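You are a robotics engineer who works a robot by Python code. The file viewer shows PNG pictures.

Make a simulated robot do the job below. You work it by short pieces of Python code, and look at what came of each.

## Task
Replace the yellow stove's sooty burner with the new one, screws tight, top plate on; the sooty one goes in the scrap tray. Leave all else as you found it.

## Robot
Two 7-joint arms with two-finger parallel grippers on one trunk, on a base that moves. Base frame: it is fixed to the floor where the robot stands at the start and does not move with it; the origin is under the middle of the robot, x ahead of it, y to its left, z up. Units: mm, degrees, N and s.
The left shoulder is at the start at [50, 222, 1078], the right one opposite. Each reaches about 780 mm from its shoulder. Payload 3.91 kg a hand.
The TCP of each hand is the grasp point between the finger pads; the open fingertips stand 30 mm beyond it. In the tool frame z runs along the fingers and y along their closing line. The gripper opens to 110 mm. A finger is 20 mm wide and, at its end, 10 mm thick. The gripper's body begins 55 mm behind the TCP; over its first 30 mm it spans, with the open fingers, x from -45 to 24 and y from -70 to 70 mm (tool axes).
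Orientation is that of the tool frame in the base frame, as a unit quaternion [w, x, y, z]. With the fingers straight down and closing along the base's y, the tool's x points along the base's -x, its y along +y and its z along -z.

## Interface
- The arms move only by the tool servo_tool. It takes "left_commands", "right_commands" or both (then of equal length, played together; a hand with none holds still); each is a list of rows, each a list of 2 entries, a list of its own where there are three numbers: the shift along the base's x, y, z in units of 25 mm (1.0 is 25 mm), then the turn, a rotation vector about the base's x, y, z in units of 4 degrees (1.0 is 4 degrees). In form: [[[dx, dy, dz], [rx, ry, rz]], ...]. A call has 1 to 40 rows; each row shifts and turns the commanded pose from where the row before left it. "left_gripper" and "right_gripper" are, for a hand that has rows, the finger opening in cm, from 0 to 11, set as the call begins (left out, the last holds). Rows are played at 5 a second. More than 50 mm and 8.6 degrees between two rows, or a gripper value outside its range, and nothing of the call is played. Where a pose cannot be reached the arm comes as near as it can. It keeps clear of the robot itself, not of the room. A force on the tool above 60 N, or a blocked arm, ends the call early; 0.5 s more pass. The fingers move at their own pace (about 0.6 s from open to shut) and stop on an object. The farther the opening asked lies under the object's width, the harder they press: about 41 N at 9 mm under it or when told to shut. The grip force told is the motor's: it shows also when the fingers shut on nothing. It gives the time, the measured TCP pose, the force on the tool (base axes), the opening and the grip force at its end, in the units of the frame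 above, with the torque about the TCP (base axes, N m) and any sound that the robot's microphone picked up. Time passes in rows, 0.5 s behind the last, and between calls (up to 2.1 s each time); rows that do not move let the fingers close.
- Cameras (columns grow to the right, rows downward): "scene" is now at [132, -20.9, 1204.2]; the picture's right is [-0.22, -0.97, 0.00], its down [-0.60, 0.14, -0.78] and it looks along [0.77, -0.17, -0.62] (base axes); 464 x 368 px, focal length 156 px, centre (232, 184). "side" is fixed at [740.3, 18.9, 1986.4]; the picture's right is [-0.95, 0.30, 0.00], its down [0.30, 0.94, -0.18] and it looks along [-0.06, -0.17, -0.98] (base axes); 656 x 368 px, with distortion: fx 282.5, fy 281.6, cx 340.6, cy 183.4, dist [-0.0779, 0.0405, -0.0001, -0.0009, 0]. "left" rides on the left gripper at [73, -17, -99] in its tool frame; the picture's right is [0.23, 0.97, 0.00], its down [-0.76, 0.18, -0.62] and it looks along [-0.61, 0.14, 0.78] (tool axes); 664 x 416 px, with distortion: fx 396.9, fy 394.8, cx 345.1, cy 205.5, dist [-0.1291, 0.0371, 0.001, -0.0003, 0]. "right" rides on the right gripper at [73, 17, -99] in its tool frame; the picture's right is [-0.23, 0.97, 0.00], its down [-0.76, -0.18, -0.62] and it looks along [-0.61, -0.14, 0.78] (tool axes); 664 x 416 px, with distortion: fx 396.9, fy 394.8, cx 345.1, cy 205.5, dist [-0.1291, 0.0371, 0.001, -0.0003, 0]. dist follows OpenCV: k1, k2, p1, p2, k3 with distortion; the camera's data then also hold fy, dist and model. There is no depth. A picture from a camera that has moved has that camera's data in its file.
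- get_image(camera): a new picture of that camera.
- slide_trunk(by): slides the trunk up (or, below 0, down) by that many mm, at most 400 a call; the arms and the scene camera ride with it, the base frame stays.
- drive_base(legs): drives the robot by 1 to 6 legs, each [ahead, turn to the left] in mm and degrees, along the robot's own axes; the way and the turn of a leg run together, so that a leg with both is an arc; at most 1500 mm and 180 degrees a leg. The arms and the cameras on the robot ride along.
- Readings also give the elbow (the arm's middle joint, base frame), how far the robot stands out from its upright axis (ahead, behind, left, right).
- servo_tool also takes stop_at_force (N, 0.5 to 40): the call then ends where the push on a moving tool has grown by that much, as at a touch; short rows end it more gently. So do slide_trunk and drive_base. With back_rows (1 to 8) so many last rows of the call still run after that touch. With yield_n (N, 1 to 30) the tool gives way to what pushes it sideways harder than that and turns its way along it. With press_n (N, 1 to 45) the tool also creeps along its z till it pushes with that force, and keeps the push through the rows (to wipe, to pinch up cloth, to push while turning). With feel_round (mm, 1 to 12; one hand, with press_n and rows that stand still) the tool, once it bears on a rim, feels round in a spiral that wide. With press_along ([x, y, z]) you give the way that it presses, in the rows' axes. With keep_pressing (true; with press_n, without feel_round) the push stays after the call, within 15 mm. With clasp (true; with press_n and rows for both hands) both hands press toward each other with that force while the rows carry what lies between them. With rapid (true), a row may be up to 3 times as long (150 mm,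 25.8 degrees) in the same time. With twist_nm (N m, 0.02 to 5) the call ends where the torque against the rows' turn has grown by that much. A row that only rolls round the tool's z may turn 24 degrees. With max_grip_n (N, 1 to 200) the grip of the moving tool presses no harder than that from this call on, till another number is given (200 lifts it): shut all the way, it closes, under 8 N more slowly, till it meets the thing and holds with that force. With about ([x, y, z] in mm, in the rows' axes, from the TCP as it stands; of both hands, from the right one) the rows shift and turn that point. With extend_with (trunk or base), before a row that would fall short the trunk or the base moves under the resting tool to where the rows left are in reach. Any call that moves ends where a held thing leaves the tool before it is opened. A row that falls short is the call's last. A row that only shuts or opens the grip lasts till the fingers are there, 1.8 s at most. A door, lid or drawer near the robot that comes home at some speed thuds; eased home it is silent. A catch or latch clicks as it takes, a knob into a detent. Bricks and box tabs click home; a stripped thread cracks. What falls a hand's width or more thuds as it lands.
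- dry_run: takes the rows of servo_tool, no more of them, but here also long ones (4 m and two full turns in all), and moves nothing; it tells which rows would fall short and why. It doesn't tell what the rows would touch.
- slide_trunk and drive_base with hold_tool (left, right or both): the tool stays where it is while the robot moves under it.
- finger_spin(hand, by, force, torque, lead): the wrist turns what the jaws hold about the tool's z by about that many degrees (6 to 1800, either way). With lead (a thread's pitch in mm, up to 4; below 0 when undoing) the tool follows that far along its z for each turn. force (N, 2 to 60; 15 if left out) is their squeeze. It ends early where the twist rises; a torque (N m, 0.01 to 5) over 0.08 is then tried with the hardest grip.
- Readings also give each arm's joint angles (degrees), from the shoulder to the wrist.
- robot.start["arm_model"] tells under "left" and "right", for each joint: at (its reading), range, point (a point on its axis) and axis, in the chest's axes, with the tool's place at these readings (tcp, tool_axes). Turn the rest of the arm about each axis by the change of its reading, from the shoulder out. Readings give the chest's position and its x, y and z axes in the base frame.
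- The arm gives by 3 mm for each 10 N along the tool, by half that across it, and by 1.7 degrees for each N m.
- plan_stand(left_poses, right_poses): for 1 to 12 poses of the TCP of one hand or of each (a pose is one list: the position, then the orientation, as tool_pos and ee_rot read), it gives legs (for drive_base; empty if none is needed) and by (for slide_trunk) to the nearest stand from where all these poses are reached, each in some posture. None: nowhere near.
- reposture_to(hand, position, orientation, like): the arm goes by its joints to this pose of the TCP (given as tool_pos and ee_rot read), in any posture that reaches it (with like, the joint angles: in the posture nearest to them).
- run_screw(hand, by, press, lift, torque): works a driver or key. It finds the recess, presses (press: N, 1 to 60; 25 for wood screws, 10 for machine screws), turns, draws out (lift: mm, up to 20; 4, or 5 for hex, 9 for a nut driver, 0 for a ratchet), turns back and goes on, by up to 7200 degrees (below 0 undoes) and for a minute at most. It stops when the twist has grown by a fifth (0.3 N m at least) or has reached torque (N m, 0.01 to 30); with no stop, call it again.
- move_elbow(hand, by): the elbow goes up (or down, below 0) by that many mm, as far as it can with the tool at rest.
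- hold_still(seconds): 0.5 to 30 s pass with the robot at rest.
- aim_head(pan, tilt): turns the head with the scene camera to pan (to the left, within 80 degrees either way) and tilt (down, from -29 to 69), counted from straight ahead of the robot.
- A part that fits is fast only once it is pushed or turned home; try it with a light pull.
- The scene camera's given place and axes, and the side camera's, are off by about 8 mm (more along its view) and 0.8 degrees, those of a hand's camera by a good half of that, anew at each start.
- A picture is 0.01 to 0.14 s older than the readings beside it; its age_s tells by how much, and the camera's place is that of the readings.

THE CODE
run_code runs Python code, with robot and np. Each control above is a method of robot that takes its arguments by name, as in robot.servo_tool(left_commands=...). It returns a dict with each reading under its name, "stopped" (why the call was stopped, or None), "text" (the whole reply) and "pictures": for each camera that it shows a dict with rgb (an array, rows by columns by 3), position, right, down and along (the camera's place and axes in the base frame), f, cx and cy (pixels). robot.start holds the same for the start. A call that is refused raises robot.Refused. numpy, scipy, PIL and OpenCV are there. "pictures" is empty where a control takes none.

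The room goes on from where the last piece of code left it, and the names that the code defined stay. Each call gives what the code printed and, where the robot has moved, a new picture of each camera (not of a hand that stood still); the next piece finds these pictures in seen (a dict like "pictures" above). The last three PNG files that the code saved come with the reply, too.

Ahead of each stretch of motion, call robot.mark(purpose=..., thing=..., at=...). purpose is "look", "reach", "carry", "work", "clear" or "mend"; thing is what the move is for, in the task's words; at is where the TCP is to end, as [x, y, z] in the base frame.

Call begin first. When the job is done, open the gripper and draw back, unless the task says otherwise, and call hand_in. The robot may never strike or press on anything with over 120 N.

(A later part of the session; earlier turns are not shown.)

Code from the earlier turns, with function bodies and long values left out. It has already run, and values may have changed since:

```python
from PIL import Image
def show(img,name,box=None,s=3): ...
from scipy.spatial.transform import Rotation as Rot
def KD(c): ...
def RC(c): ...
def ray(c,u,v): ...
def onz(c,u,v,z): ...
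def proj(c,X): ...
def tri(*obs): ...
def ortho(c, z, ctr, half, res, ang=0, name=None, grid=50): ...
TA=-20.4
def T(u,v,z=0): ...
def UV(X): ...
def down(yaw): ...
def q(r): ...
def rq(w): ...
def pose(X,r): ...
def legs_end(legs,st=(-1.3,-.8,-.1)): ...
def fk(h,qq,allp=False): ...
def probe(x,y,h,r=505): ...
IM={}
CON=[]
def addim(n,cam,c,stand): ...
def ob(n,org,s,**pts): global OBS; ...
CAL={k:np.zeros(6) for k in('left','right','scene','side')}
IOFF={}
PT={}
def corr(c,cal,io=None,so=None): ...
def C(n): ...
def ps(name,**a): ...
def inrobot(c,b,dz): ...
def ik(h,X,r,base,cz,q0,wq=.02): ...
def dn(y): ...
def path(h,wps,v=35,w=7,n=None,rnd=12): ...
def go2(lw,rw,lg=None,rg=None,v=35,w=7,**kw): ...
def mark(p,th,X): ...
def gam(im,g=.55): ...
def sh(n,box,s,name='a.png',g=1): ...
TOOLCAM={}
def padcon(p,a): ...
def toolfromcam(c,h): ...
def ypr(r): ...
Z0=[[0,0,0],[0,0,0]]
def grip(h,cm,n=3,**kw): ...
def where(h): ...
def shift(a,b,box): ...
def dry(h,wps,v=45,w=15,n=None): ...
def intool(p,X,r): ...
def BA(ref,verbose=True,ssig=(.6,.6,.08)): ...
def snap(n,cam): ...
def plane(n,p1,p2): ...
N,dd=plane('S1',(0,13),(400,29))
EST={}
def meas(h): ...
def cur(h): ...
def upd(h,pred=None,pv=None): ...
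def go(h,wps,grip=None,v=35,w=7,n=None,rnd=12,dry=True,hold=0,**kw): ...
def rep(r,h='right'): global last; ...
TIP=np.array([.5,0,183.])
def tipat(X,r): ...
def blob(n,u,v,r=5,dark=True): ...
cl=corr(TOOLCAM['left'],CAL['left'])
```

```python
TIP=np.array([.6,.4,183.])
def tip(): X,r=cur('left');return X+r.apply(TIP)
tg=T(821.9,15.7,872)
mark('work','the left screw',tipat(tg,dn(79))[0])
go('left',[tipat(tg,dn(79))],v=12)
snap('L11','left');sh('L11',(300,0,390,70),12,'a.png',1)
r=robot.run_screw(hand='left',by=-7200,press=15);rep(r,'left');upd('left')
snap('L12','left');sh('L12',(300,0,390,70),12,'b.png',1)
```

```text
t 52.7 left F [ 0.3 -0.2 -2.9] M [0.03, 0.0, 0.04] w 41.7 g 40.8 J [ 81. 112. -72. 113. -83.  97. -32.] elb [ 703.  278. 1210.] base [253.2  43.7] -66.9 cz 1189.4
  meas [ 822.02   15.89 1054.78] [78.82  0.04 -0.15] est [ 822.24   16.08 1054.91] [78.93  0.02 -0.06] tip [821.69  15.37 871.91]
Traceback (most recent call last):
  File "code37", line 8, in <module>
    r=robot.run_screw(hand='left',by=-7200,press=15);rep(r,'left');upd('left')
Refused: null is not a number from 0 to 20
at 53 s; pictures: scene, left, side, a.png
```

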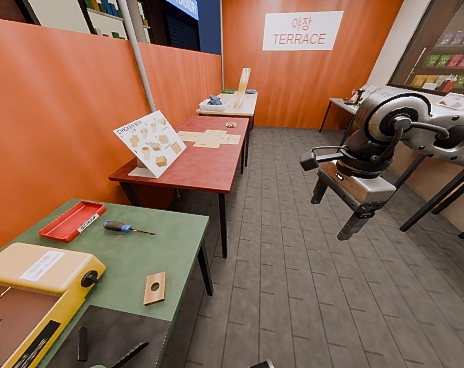

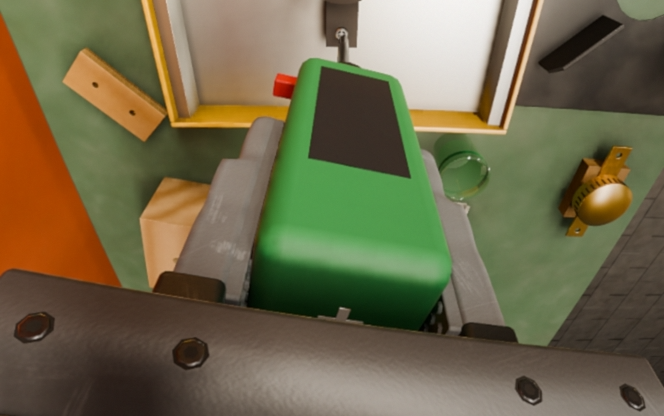

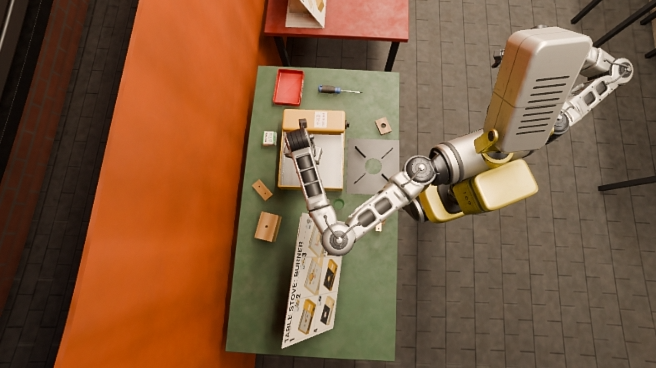

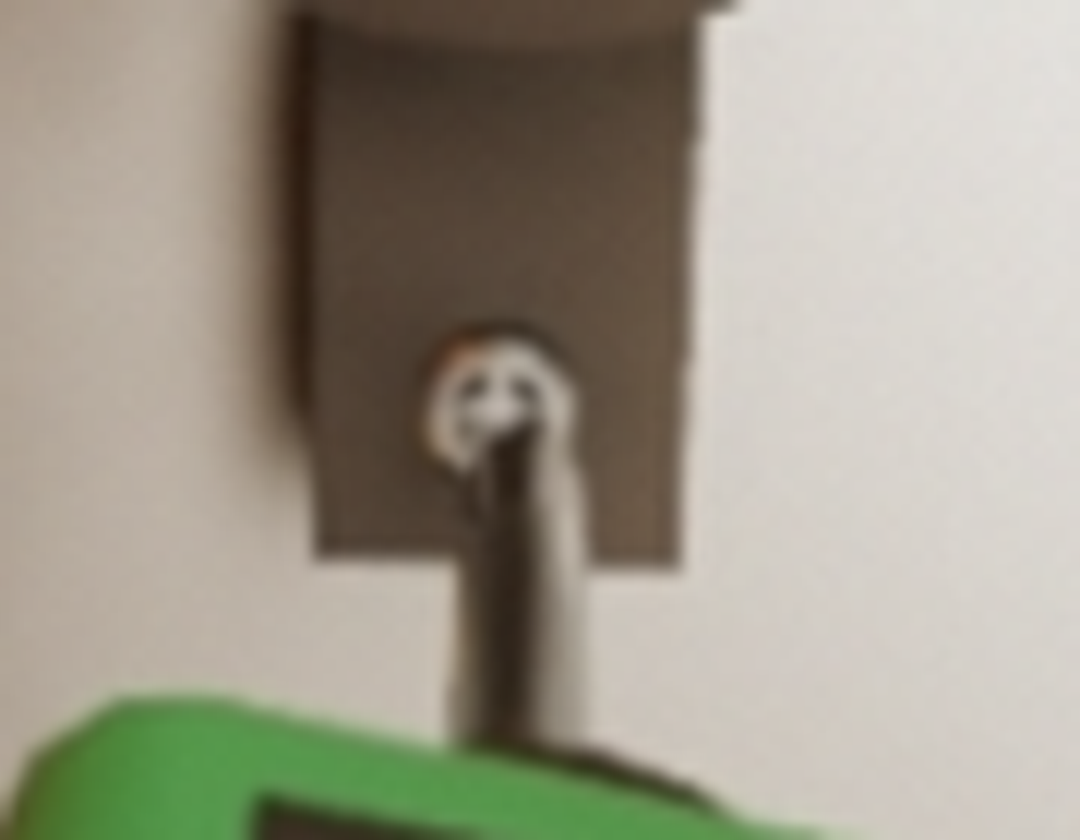

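```python
print(onz(cl,300+498/12,408/12,190))
r=robot.run_screw(hand='left',by=-7200,press=15,lift=4,torque=3);rep(r,'left');upd('left')
snap('L12','left');sh('L12',(300,0,390,70),12,'b.png',1)
```

```text
[ -0.3  -0.7 190. ]
t 72.1 left F [-1.   0.3 -3. ] M [-0.02, 0.02, 0.08] w 41.7 g 40.6 J [ 78. 112. -73. 113. -84.  94. -30.] elb [ 703.  276. 1209.] base [253.2  43.7] -66.9 cz 1189.4
  > heard: click
  > turned: 0.0
  > stopped: the twist has grown
  meas [ 823.11   16.07 1042.08] [81.01  0.29  0.35] est [ 823.11   16.07 1042.08] [81.01  0.29  0.35] tip [821.7   16.65 859.09]
at 72 s; pictures: scene, left, side, b.png
```

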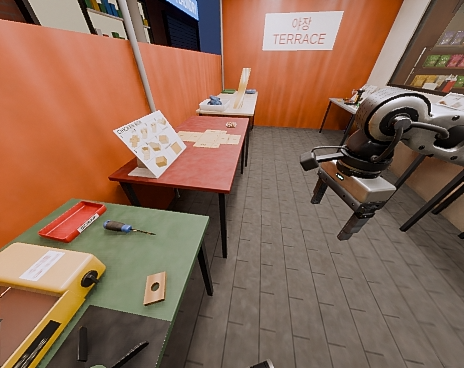

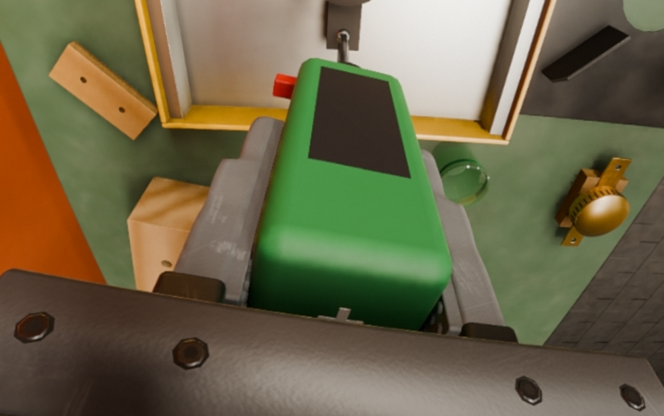

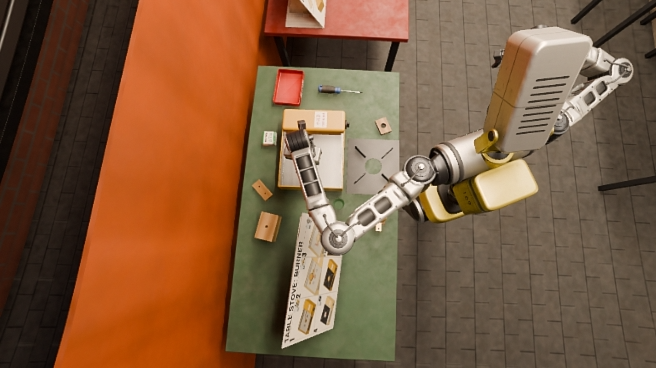

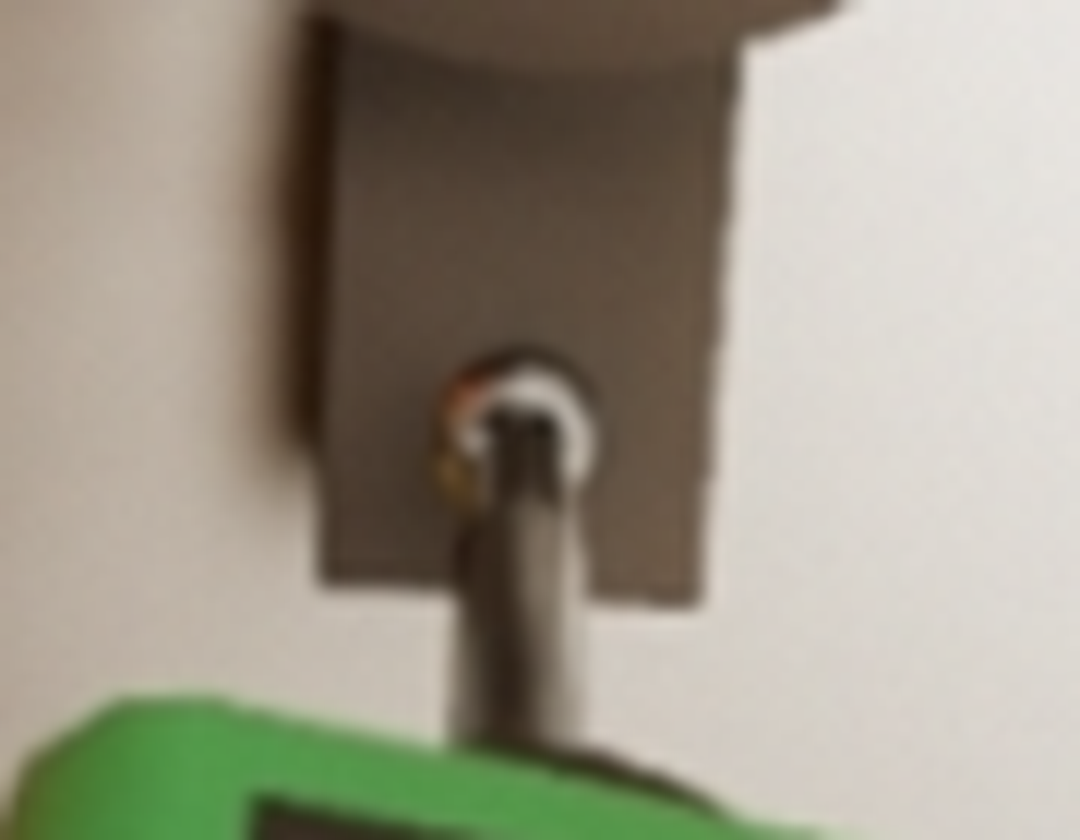

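```python
SLP=cur('left');TIP=np.array([1.,.4,181.])
def go2(lw,rw,lg=None,rg=None,v=35,w=7,rnd=12,**kw):
    n=max(len(path('left',lw,v,w)),len(path('right',rw,v,w)))
    a=dict(left_commands=path('left',lw,v,w,n,rnd),right_commands=path('right',rw,v,w,n,rnd))
    t=robot.dry_run(**a)['text']
    if 'every row' not in t or 'short' in t: raise RuntimeError(t)
    if lg is not None:a['left_gripper']=lg
    if rg is not None:a['right_gripper']=rg
    r=robot.servo_tool(**a,**kw)
    for h,w_ in(('left',lw),('right',rw)):
        rep(r,h);upd(h,None if r['stopped'] else (np.array(w_[-1][0]),w_[-1][1]),.6)
    return r
def horiz(az,pitch=0):
    z=T(np.cos(np.radians(az))*np.cos(np.radians(pitch)),np.sin(np.radians(az))*np.cos(np.radians(pitch)),-np.sin(np.radians(pitch)))
    y=np.cross(z,[0,0,1.]);y/=np.linalg.norm(y);return Rot.from_matrix(np.array([np.cross(y,z),y,z]).T)
XM=T(660,-165,1090);RM=dn(-50);RH=horiz(40)
red=XM+RM.apply([0,-30.7,79]);XR=red-RH.apply([0,0,30+20])
mark('reach',"the driver's direction bar",red-RH.apply([0,0,30]))
X,r=cur('left')
go2([(X+[0,0,48],r),(XM,RM)],[(XR,RH)],rg=0,v=38,w=7.5,rnd=8)
snap('L13','left');snap('R8','right');sh('L13',(0,0,664,416),2,'a.png',.8);sh('R8',(0,0,664,416),2,'b.png',.8)
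```

```text
t 76.7 left F [-0.2  0.5 -2.6] M [0.0, 0.0, 0.0] w 41.7 g 41.5 J [  83.   70.  -62.  121.  -81.  109. -111.] elb [ 774.   80. 1185.] base [253.2  43.7] -66.9 cz 1189.8
  meas [ 661.29 -165.27 1090.57] [-50.14   0.11   0.06] est [ 660.81 -165.17 1090.36] [-50.09   0.07   0.04] tip [ 660.26 -164.04  909.36]
t 76.7 right F [-0.3 -0.2  0. ] M [-0.01, -0.03, -0.01] w 0.0 g 31.3 J [ 44.  -1. -59.  74. -62.  50. -78.] elb [ 173. -280.  981.] base [253.2  43.7] -66.9 cz 1189.8
  meas [ 598.29 -214.28 1011.11] [-89.84 -50.09  90.09] est [ 598.25 -215.25 1011.07] [-89.9  -50.06  90.05]
at 77 s; pictures: scene, right, left, side, a.png, b.png
```

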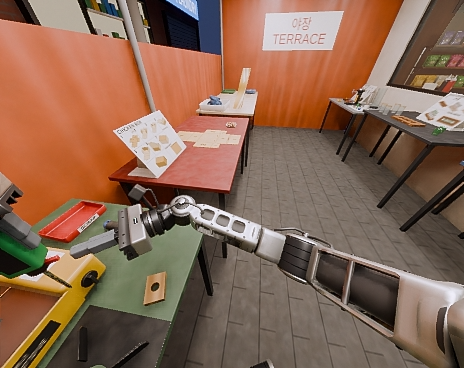

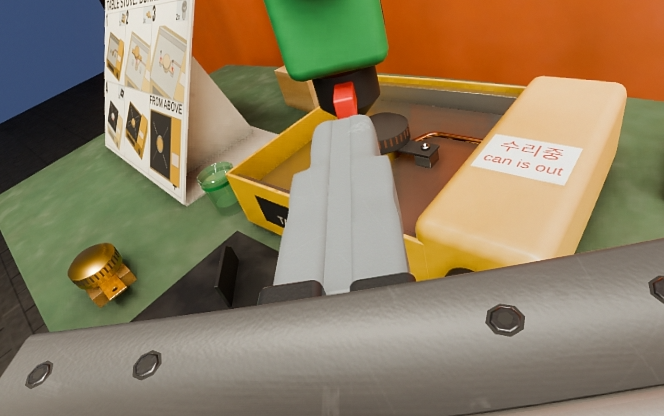

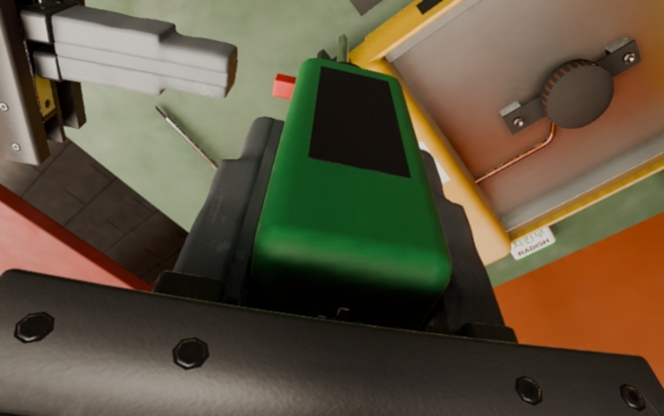

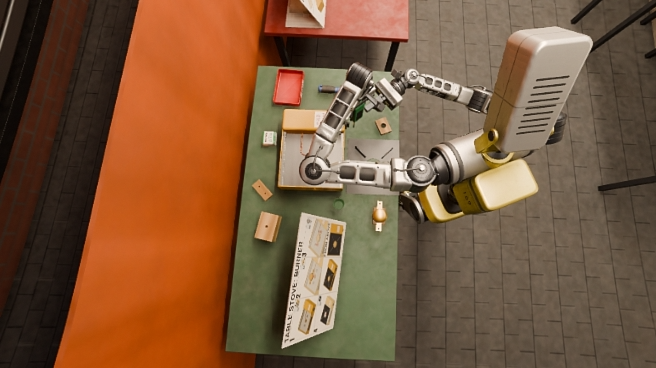

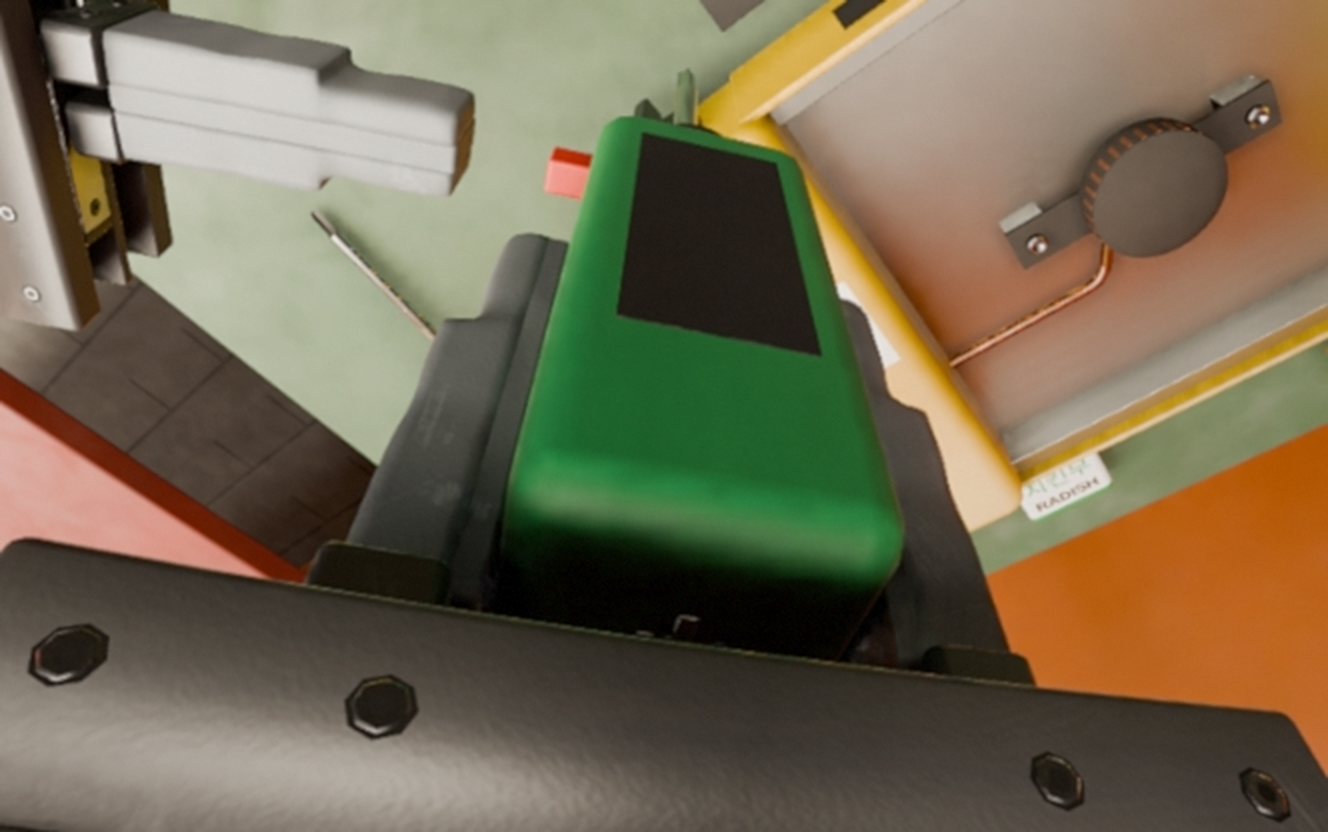

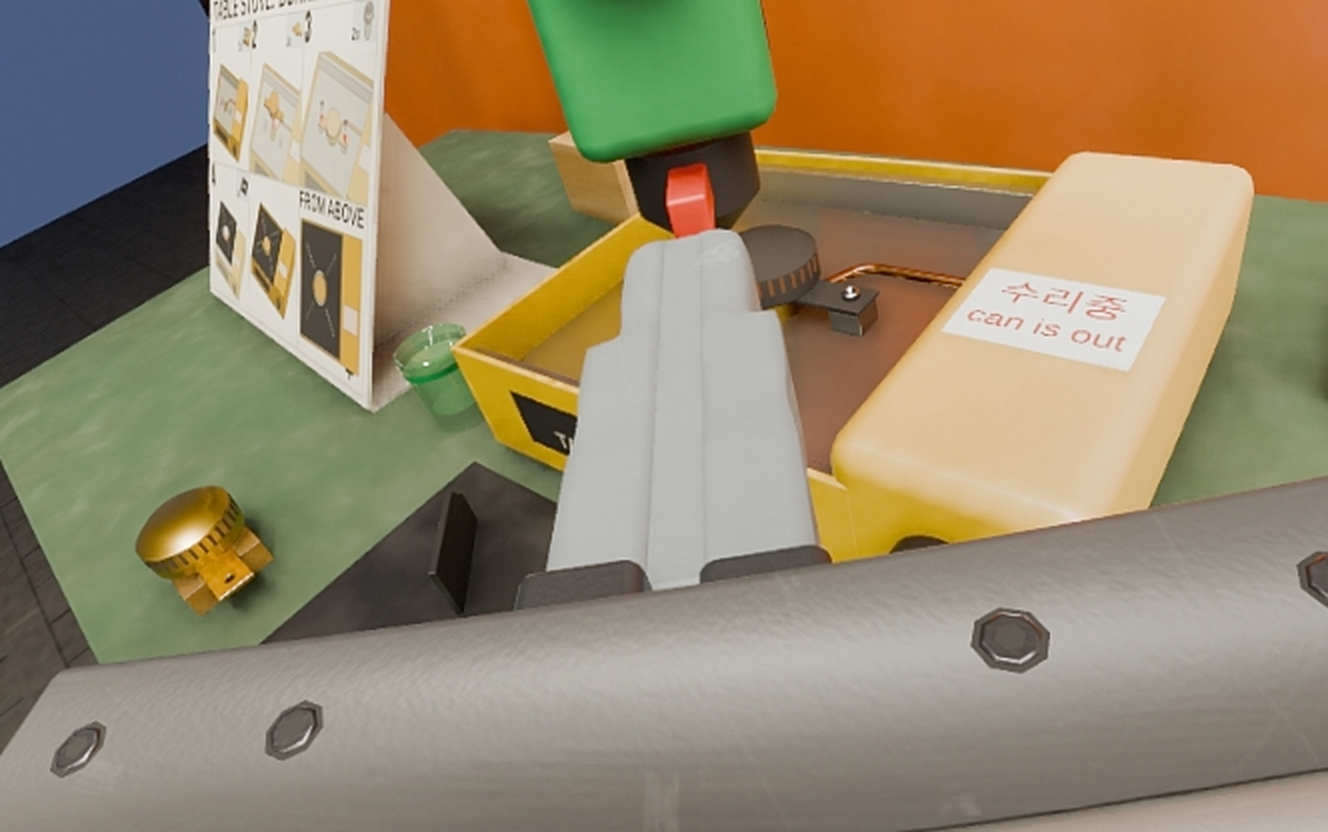

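```python
ob('R8',(0,0),2,lNR=(1130,372,.7),lNL=(942,336,.7),lFL=(991,268,.7),lFR=(1166,296,.7),sR=(851,290,.7),eR1=(859,315,.7),eR2=(879,291,.7),cbr=(374,411,.7),nR=(229,578,.7),rNL=(452,349,1),stNL=(550,141,.7))
ob('L13',(0,0),2,sR=(1038,246,.7),sL=(1261,117,.7),eR1=(1004,235),eR2=(1026,269),eL1=(1270,78),eL2=(1282,122),tip=(311,211,.7))
cr=corr(TOOLCAM['right'],CAL['right']);e=onz(cr,345,100.5,50);print('bar top edge in right tool',e,'body bottom',onz(cr,343,73,61))
assert abs(e[1])<4 and 0<e[0]<11
mark('work',"the driver's direction bar",XR+RH.apply([0,0,31]))
go('right',[(XR+RH.apply([0,0,34]),RH)],v=4,stop_at_force=10)
print(last['left_ft_force'])
snap('L14','left');sh('L14',(180,0,480,200),4,'a.png',.8)
```

```text
bar top edge in right tool [ 7.   0.8 50. ] body bottom [13.8  1.6 61. ]
t 79.2 right F [-3.8 -1.7 -1.9] M [-0.03, 0.0, 0.06] w 0.0 g 31.9 J [ 44.  -6. -60.  70. -62.  49. -79.] elb [ 196. -265.  985.] base [253.2  43.7] -66.9 cz 1189.8
  > heard: click
  meas [ 623.58 -197.15 1012.03] [-89.85 -50.12  90.01] est [ 623.96 -195.9  1011.43] [-89.94 -50.05  90.  ]
[4.8, 0.7, -2.8]
at 79 s; pictures: scene, right, side, a.png
```

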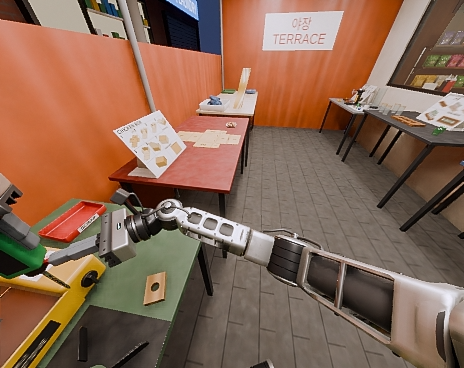

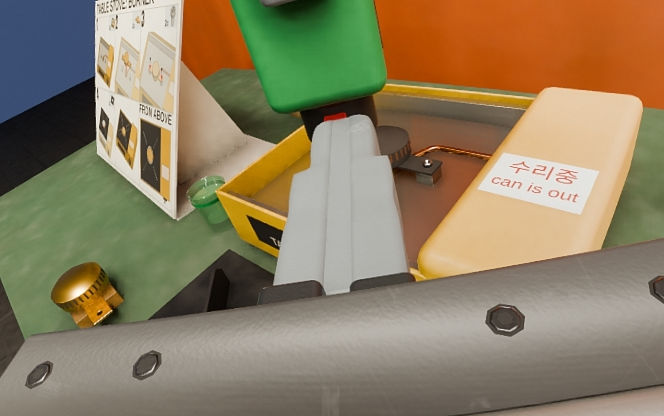

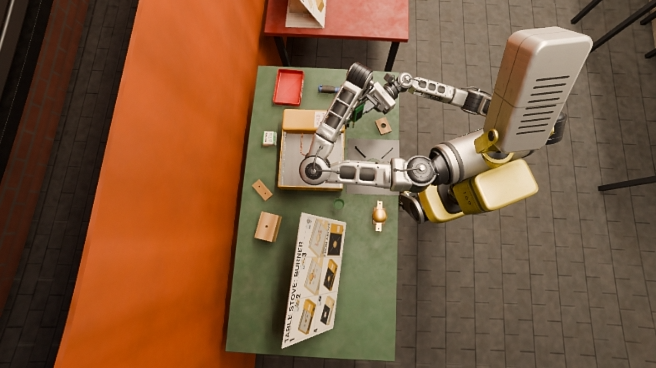

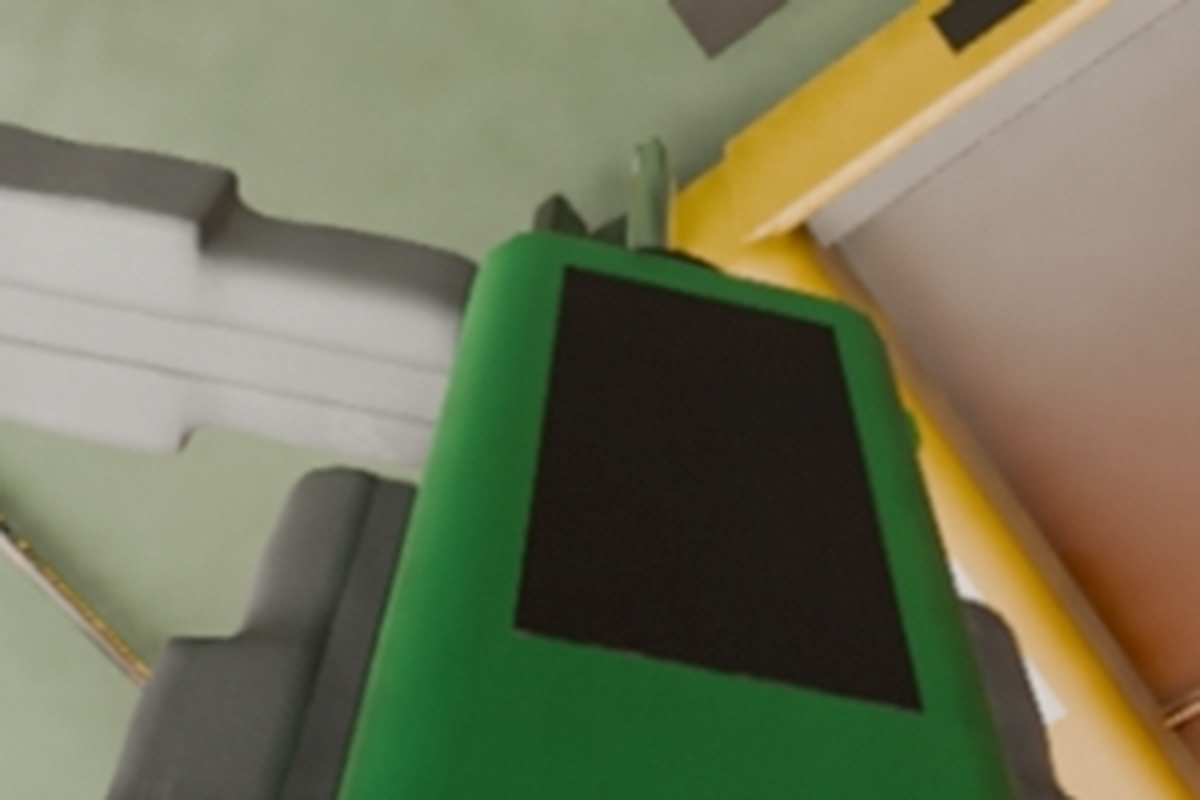

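```python
BA(3,['sL','sR','hA','hB','eL1','nL','nR'])
cl=corr(TOOLCAM['left'],CAL['left']);TIP=onz(cl,342.6,35.8,181.5);print(TIP)
tg=PT['sL']+[0,0,7]
mark('reach','the left screw',tipat(tg,dn(79))[0])
XW=T(580,-230,965)
go2([(T(700,-130,1090),dn(-35)),tipat(tg+[0,0,32],dn(79)),tipat(tg,dn(79))],[(XR,RH),(XW,RH)],v=30,w=7.5,rnd=8)
def relscrew(n,px,z):
    X,r=cur('left');c=corr(TOOLCAM['left'],CAL['left']);o,d=ray(c,*px);o=X+r.apply(o);d=r.apply(d);return o+d*(z-o[2])/d[2]
def zoom(n,X,hw=40,s=8,g=1):
    u,v=proj(C(n),X);u=int(np.clip(u,hw,664-hw));v=int(np.clip(v,hw,416-hw));print(n,'crop org',(u-hw,v-hw),'s',s,'pred',(proj(C(n),X)-[u-hw,v-hw])*s)
    return np.array(Image.fromarray(gam(IM[n]['c']['rgb'],g)).crop((u-hw,v-hw,u+hw,v+hw)).resize((2*hw*s,2*hw*s),Image.LANCZOS))
NS=[20]
def both(name='a.png'):
    NS[0]+=1;a,b='L%d'%NS[0],'R%d'%NS[0];snap(a,'left');snap(b,'right')
    Image.fromarray(np.hstack([zoom(a,tip()),zoom(b,tip(),g=.8)])).save(name)
both()
```

```text
left [ 1.23 -5.16  5.9   0.48 -0.27  0.25] +- [0.47 0.56 0.84 0.09 0.08 0.08]
right [ 0.36 -0.36  9.11  0.24  0.48 -0.25] +- [0.56 0.65 0.92 0.14 0.12 0.11]
eL1 [810.3  25.3 861.8] +- [0.6 0.4 0.9]
hA [1017.   106.3  810. ] +- [1.3 0.6 1.7]
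hB [1045.2   78.4  810. ] +- [1.3 0.6 1.7]
nL [536.3 231.7 818.3] +- [0.8 0.8 1.2]
nR [533.9 127.5 818.3] +- [0.7 0.7 1.2]
sL [821.4  15.5 866.9] +- [0.6 0.5 1.1]
sR [822.8 -88.1 866.9] +- [0.7 0.5 1. ]
big [('D', 'tFL', [0.3, -1.4]), ('L0', 'TNL', [-1.2, 0.4]), ('L10', 'rFL', [0.7, -1.1]), ('R8', 'lNL', [-0.1, -2.0])]
[  0.9   0.  181.5]
t 83.7 left F [ 0.3 -0.5 -2.9] M [0.0, -0.02, 0.02] w 41.7 g 40.9 J [ 78. 112. -70. 113. -82.  96. -31.] elb [ 703.  275. 1214.] base [253.2  43.7] -66.9 cz 1188.7
  meas [ 820.67   14.73 1055.17] [79.13 -0.04  0.08] est [ 821.     15.36 1055.24] [79.08 -0.03  0.05] tip [820.9   14.63 873.74]
t 83.7 right F [ 0.1 -0.4  0.2] M [-0.01, -0.01, 0.01] w 0.0 g 31.6 J [ 40.   0. -57.  70. -59.  55. -86.] elb [ 157. -266.  966.] base [253.2  43.7] -66.9 cz 1188.7
  meas [ 580.54 -230.5   964.72] [-89.86 -50.1   90.06] est [ 580.34 -230.31  964.83] [-89.91 -50.06  90.04]
L21 crop org (302, 0) s 8 pred [323.6 305.4]
R21 crop org (296, 40) s 8 pred [326.  326.7]
at 84 s; pictures: scene, right, left, side, a.png
```

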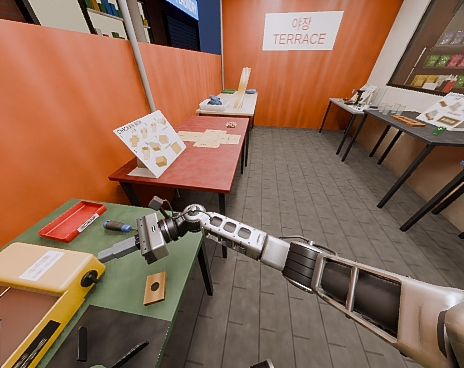

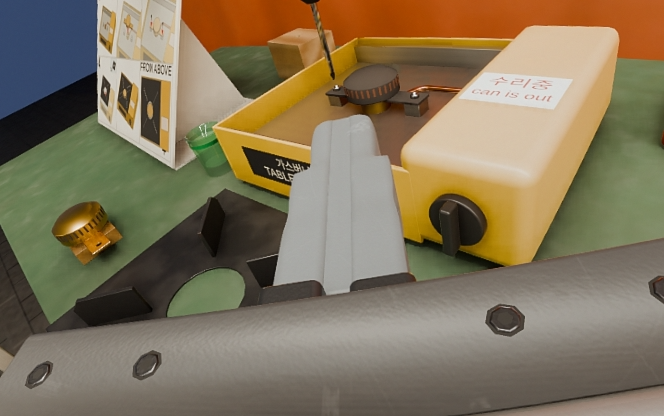

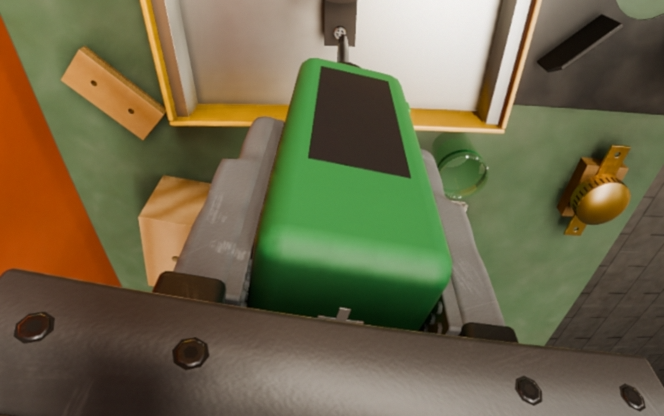

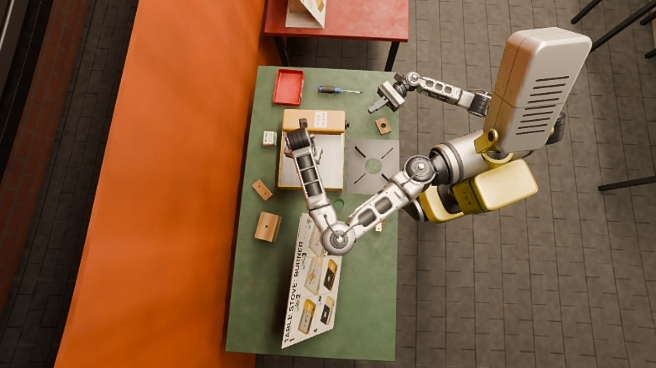

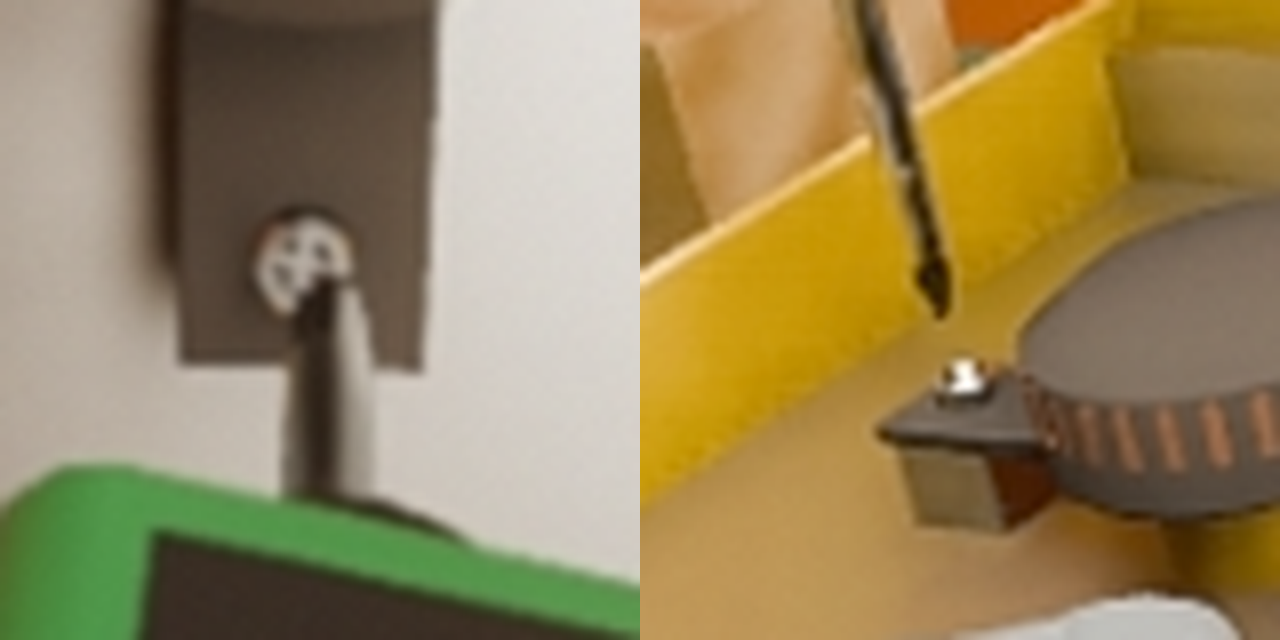

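```python
s=relscrew('L21',(302+301/8,264/8),PT['sL'][2]);print(UV(s),UV(s-tip()))
mark('work','the left screw',tipat(s,dn(79))[0])
if np.linalg.norm((s-tip())[:2])>1.3: go('left',[tipat(s+[0,0,4.5],dn(79))],n=1)
r=robot.run_screw(hand='left',by=-7200,press=15,lift=4,torque=3);rep(r,'left');upd('left')
both()
```

```text
[823.   14.7 866.9] [ 2.1  0.1 -6.9]
t 84.2 left F [-0.1 -0.3 -3. ] M [-0.01, 0.03, -0.01] w 41.7 g 40.6 J [ 77. 112. -70. 113. -83.  96. -32.] elb [ 704.  275. 1211.] base [253.2  43.7] -66.9 cz 1188.7
  meas [ 822.56   14.98 1052.56] [79.09  0.02  0.03] est [ 822.9    15.33 1052.73] [79.04  0.01  0.01] tip [822.69  14.49 871.23]
t 109.1 left F [ 0.   0.  -3.6] M [0.0, 0.02, -0.01] w 41.7 g 40.8 J [ 76. 112. -70. 113. -83.  94. -31.] elb [ 701.  276. 1217.] base [253.2  43.7] -66.9 cz 1188.7
  > turned: 0.0
  > stopped: it comes no further out
  meas [ 821.31   16.05 1047.16] [79.06 -0.23  0.53] est [ 821.31   16.05 1047.16] [79.06 -0.23  0.53] tip [821.87  16.85 865.66]
L22 crop org (303, 0) s 8 pred [322.7 298.1]
R22 crop org (297, 46) s 8 pred [324.6 327.2]
at 109 s; pictures: scene, right, left, side, a.png
```

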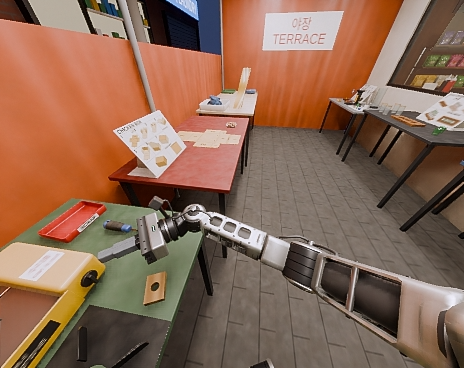

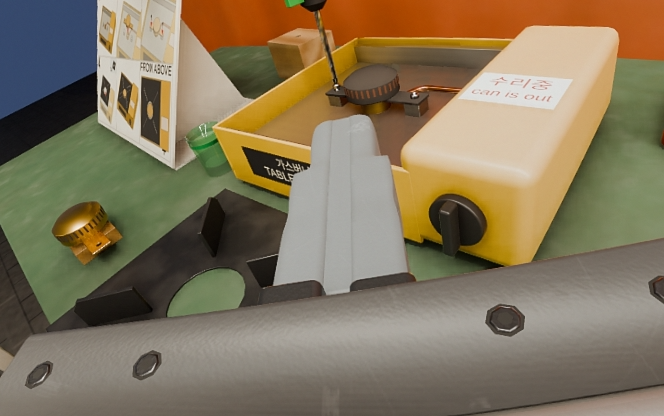

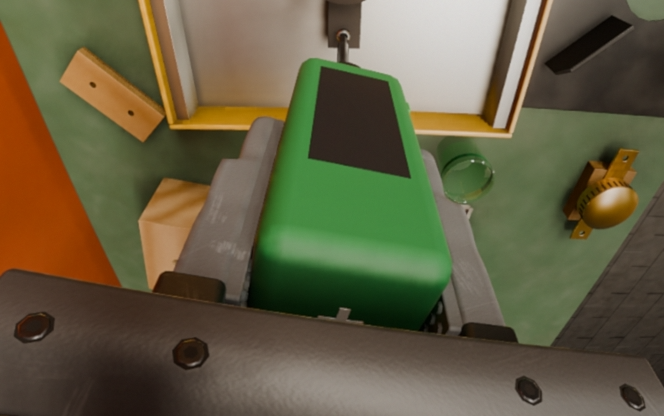

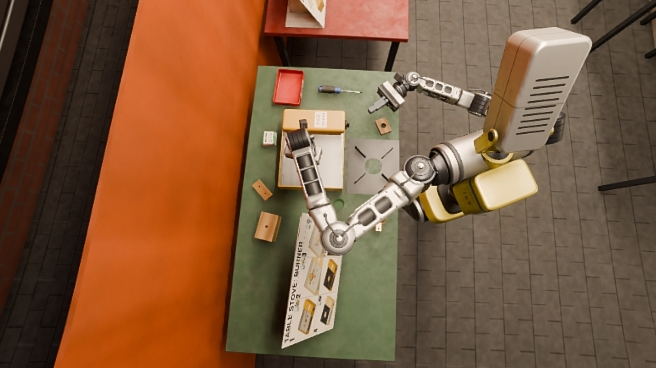

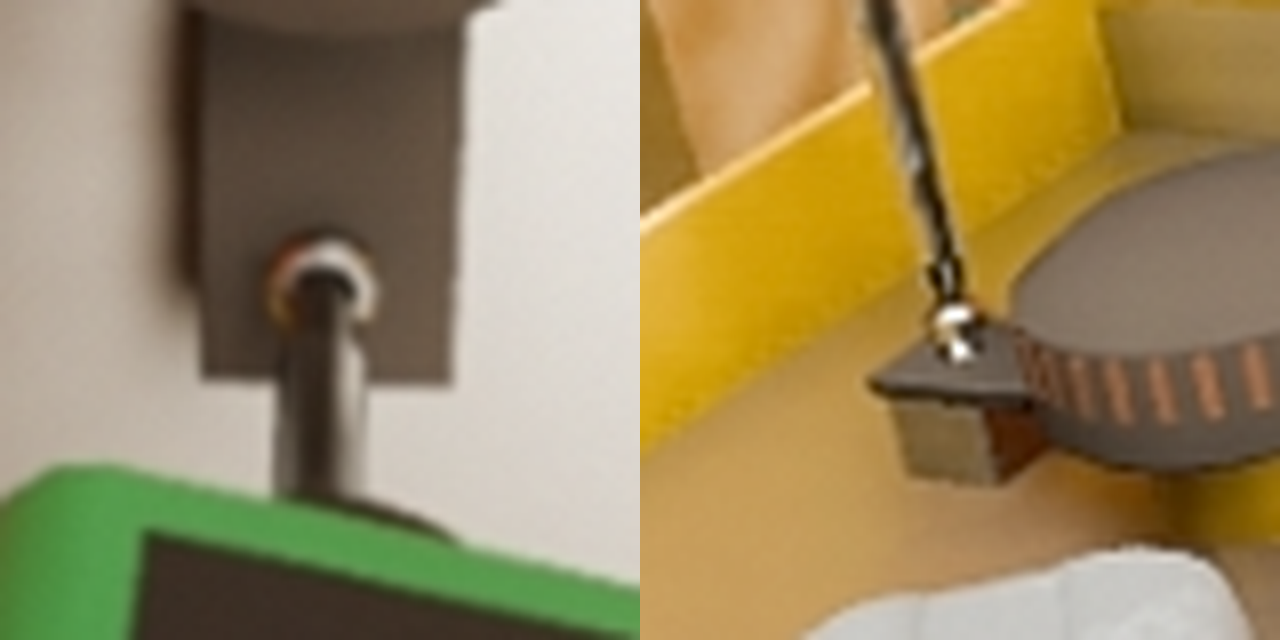

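```python
SLO=cur('left')
r=robot.run_screw(hand='left',by=-360,press=5,lift=20,torque=3);rep(r,'left');upd('left')
both()
```

```text
t 200.9 left F [-0.2  0.9 -3.5] M [-0.01, 0.01, 0.0] w 41.7 g 40.9 J [ 64. 113. -63. 113. -80.  90.  34.] elb [ 701.  272. 1239.] base [253.2  43.7] -66.9 cz 1188.7
  > turned: 0.0
  > stopped: the bit has found no recess
  meas [ 822.45   13.11 1048.69] [144.83   0.19   0.75] est [ 822.45   13.11 1048.69] [144.83   0.19   0.75] tip [822.59  14.96 867.19]
L23 crop org (303, 0) s 8 pred [321.2 294.1]
R23 crop org (298, 45) s 8 pred [326.8 323. ]
at 201 s; pictures: scene, left, side, a.png
```

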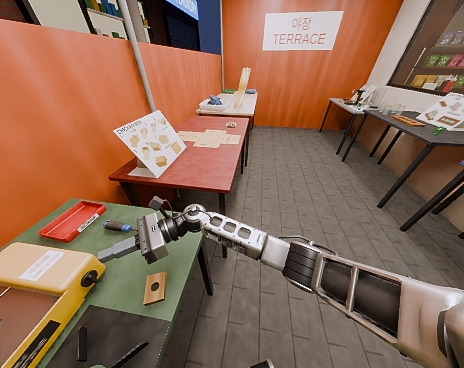

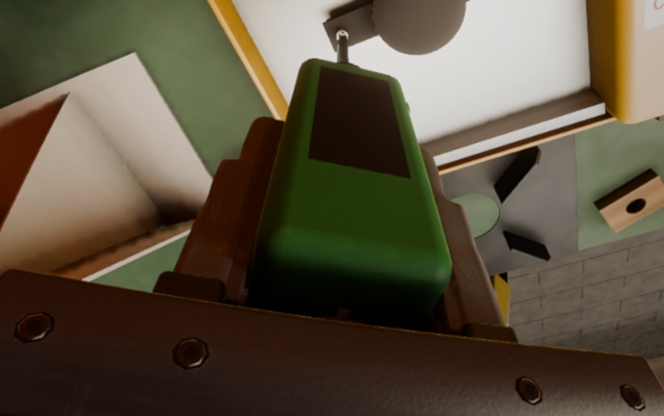

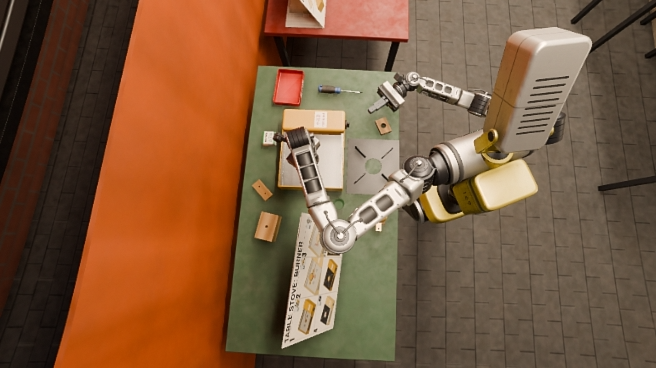

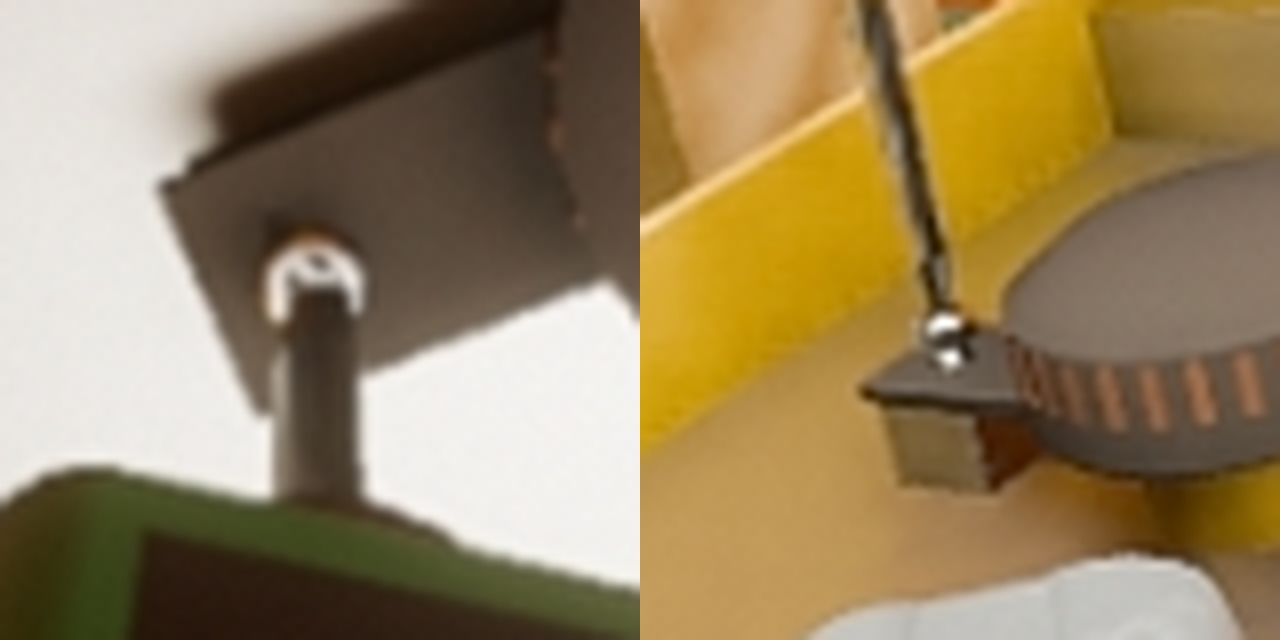

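```python
mark('mend','the left screw',cur('left')[0]+[0,0,20])
X,r=cur('left');dlt=r.apply([.2,-.6,0])
go('left',[(X+dlt,r)],n=2,hold=4,press_n=4,dry=False)
both()
```

```text
t 202.4 left F [0.1 0.4 0.1] M [0.05, -0.02, 0.0] w 41.7 g 41.1 J [ 64. 113. -63. 113. -80.  90.  34.] elb [ 702.  272. 1238.] base [253.2  43.7] -66.9 cz 1188.7
  meas [ 821.69   13.48 1045.39] [144.84   0.16   0.81] est [ 821.69   13.48 1045.39] [144.84   0.16   0.81] tip [821.91  15.51 863.9 ]
L24 crop org (302, 0) s 8 pred [322.8 292.3]
R24 crop org (298, 48) s 8 pred [328. 322.]
at 202 s; pictures: scene, right, left, side, a.png
```

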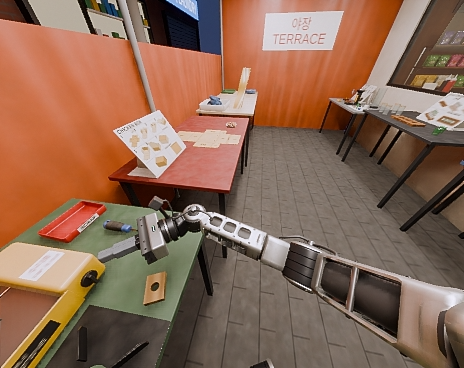

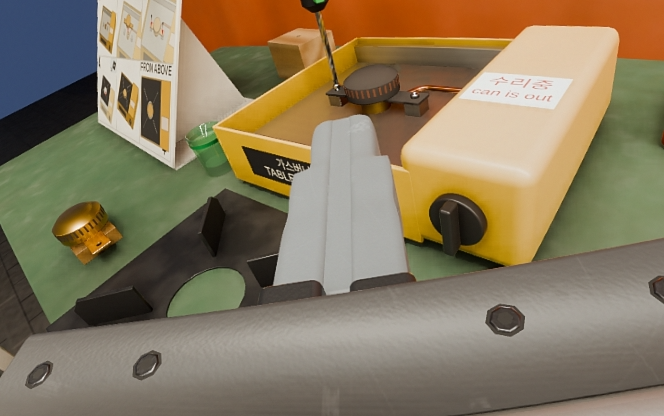

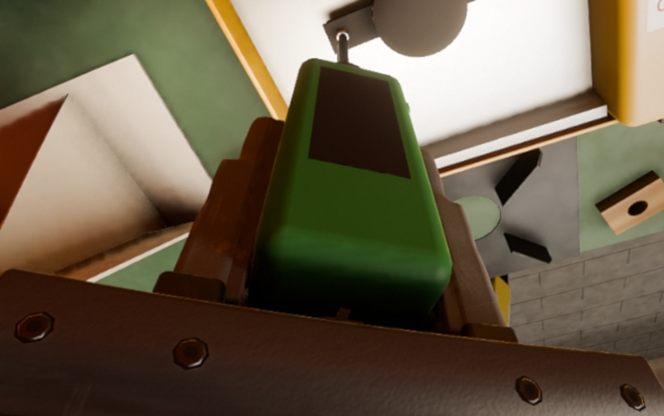

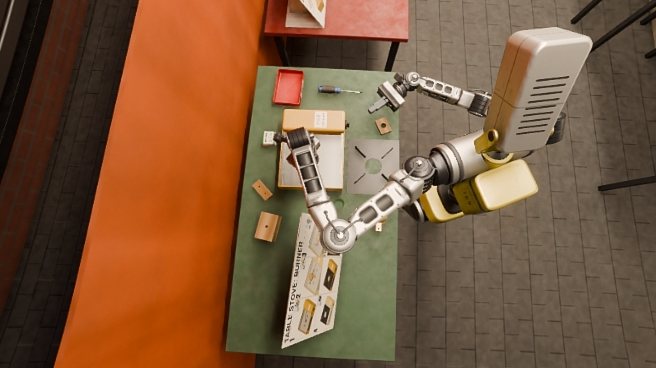

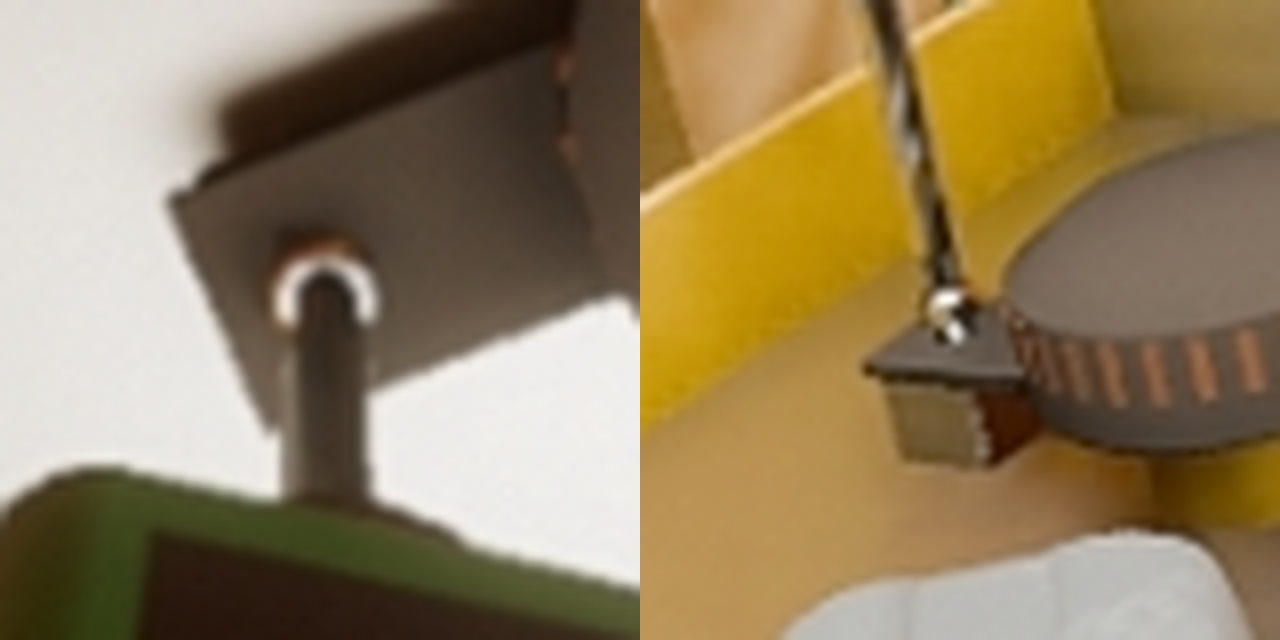

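```python
X,r=cur('left');SLS=(X,r)
mark('carry','the left screw',tipat(PT['hB']+[0,0,2],dn(130))[0])
go('left',[(X+[0,0,18],r)],v=2)
both()
```

```text
t 204.9 left F [ 0.5 -0.8 -2.2] M [0.01, 0.0, 0.0] w 41.7 g 41.1 J [ 64. 113. -60. 112. -79.  93.  34.] elb [ 699.  275. 1240.] base [253.2  43.7] -66.9 cz 1188.7
  meas [ 821.35   13.75 1061.96] [144.86   0.16   0.8 ] est [ 821.51   13.62 1062.65] [144.85   0.16   0.8 ] tip [821.73  15.64 881.16]
L25 crop org (301, 0) s 8 pred [326.8 294.4]
R25 crop org (294, 34) s 8 pred [327.4 322.1]
at 205 s; pictures: scene, right, left, side, a.png
```

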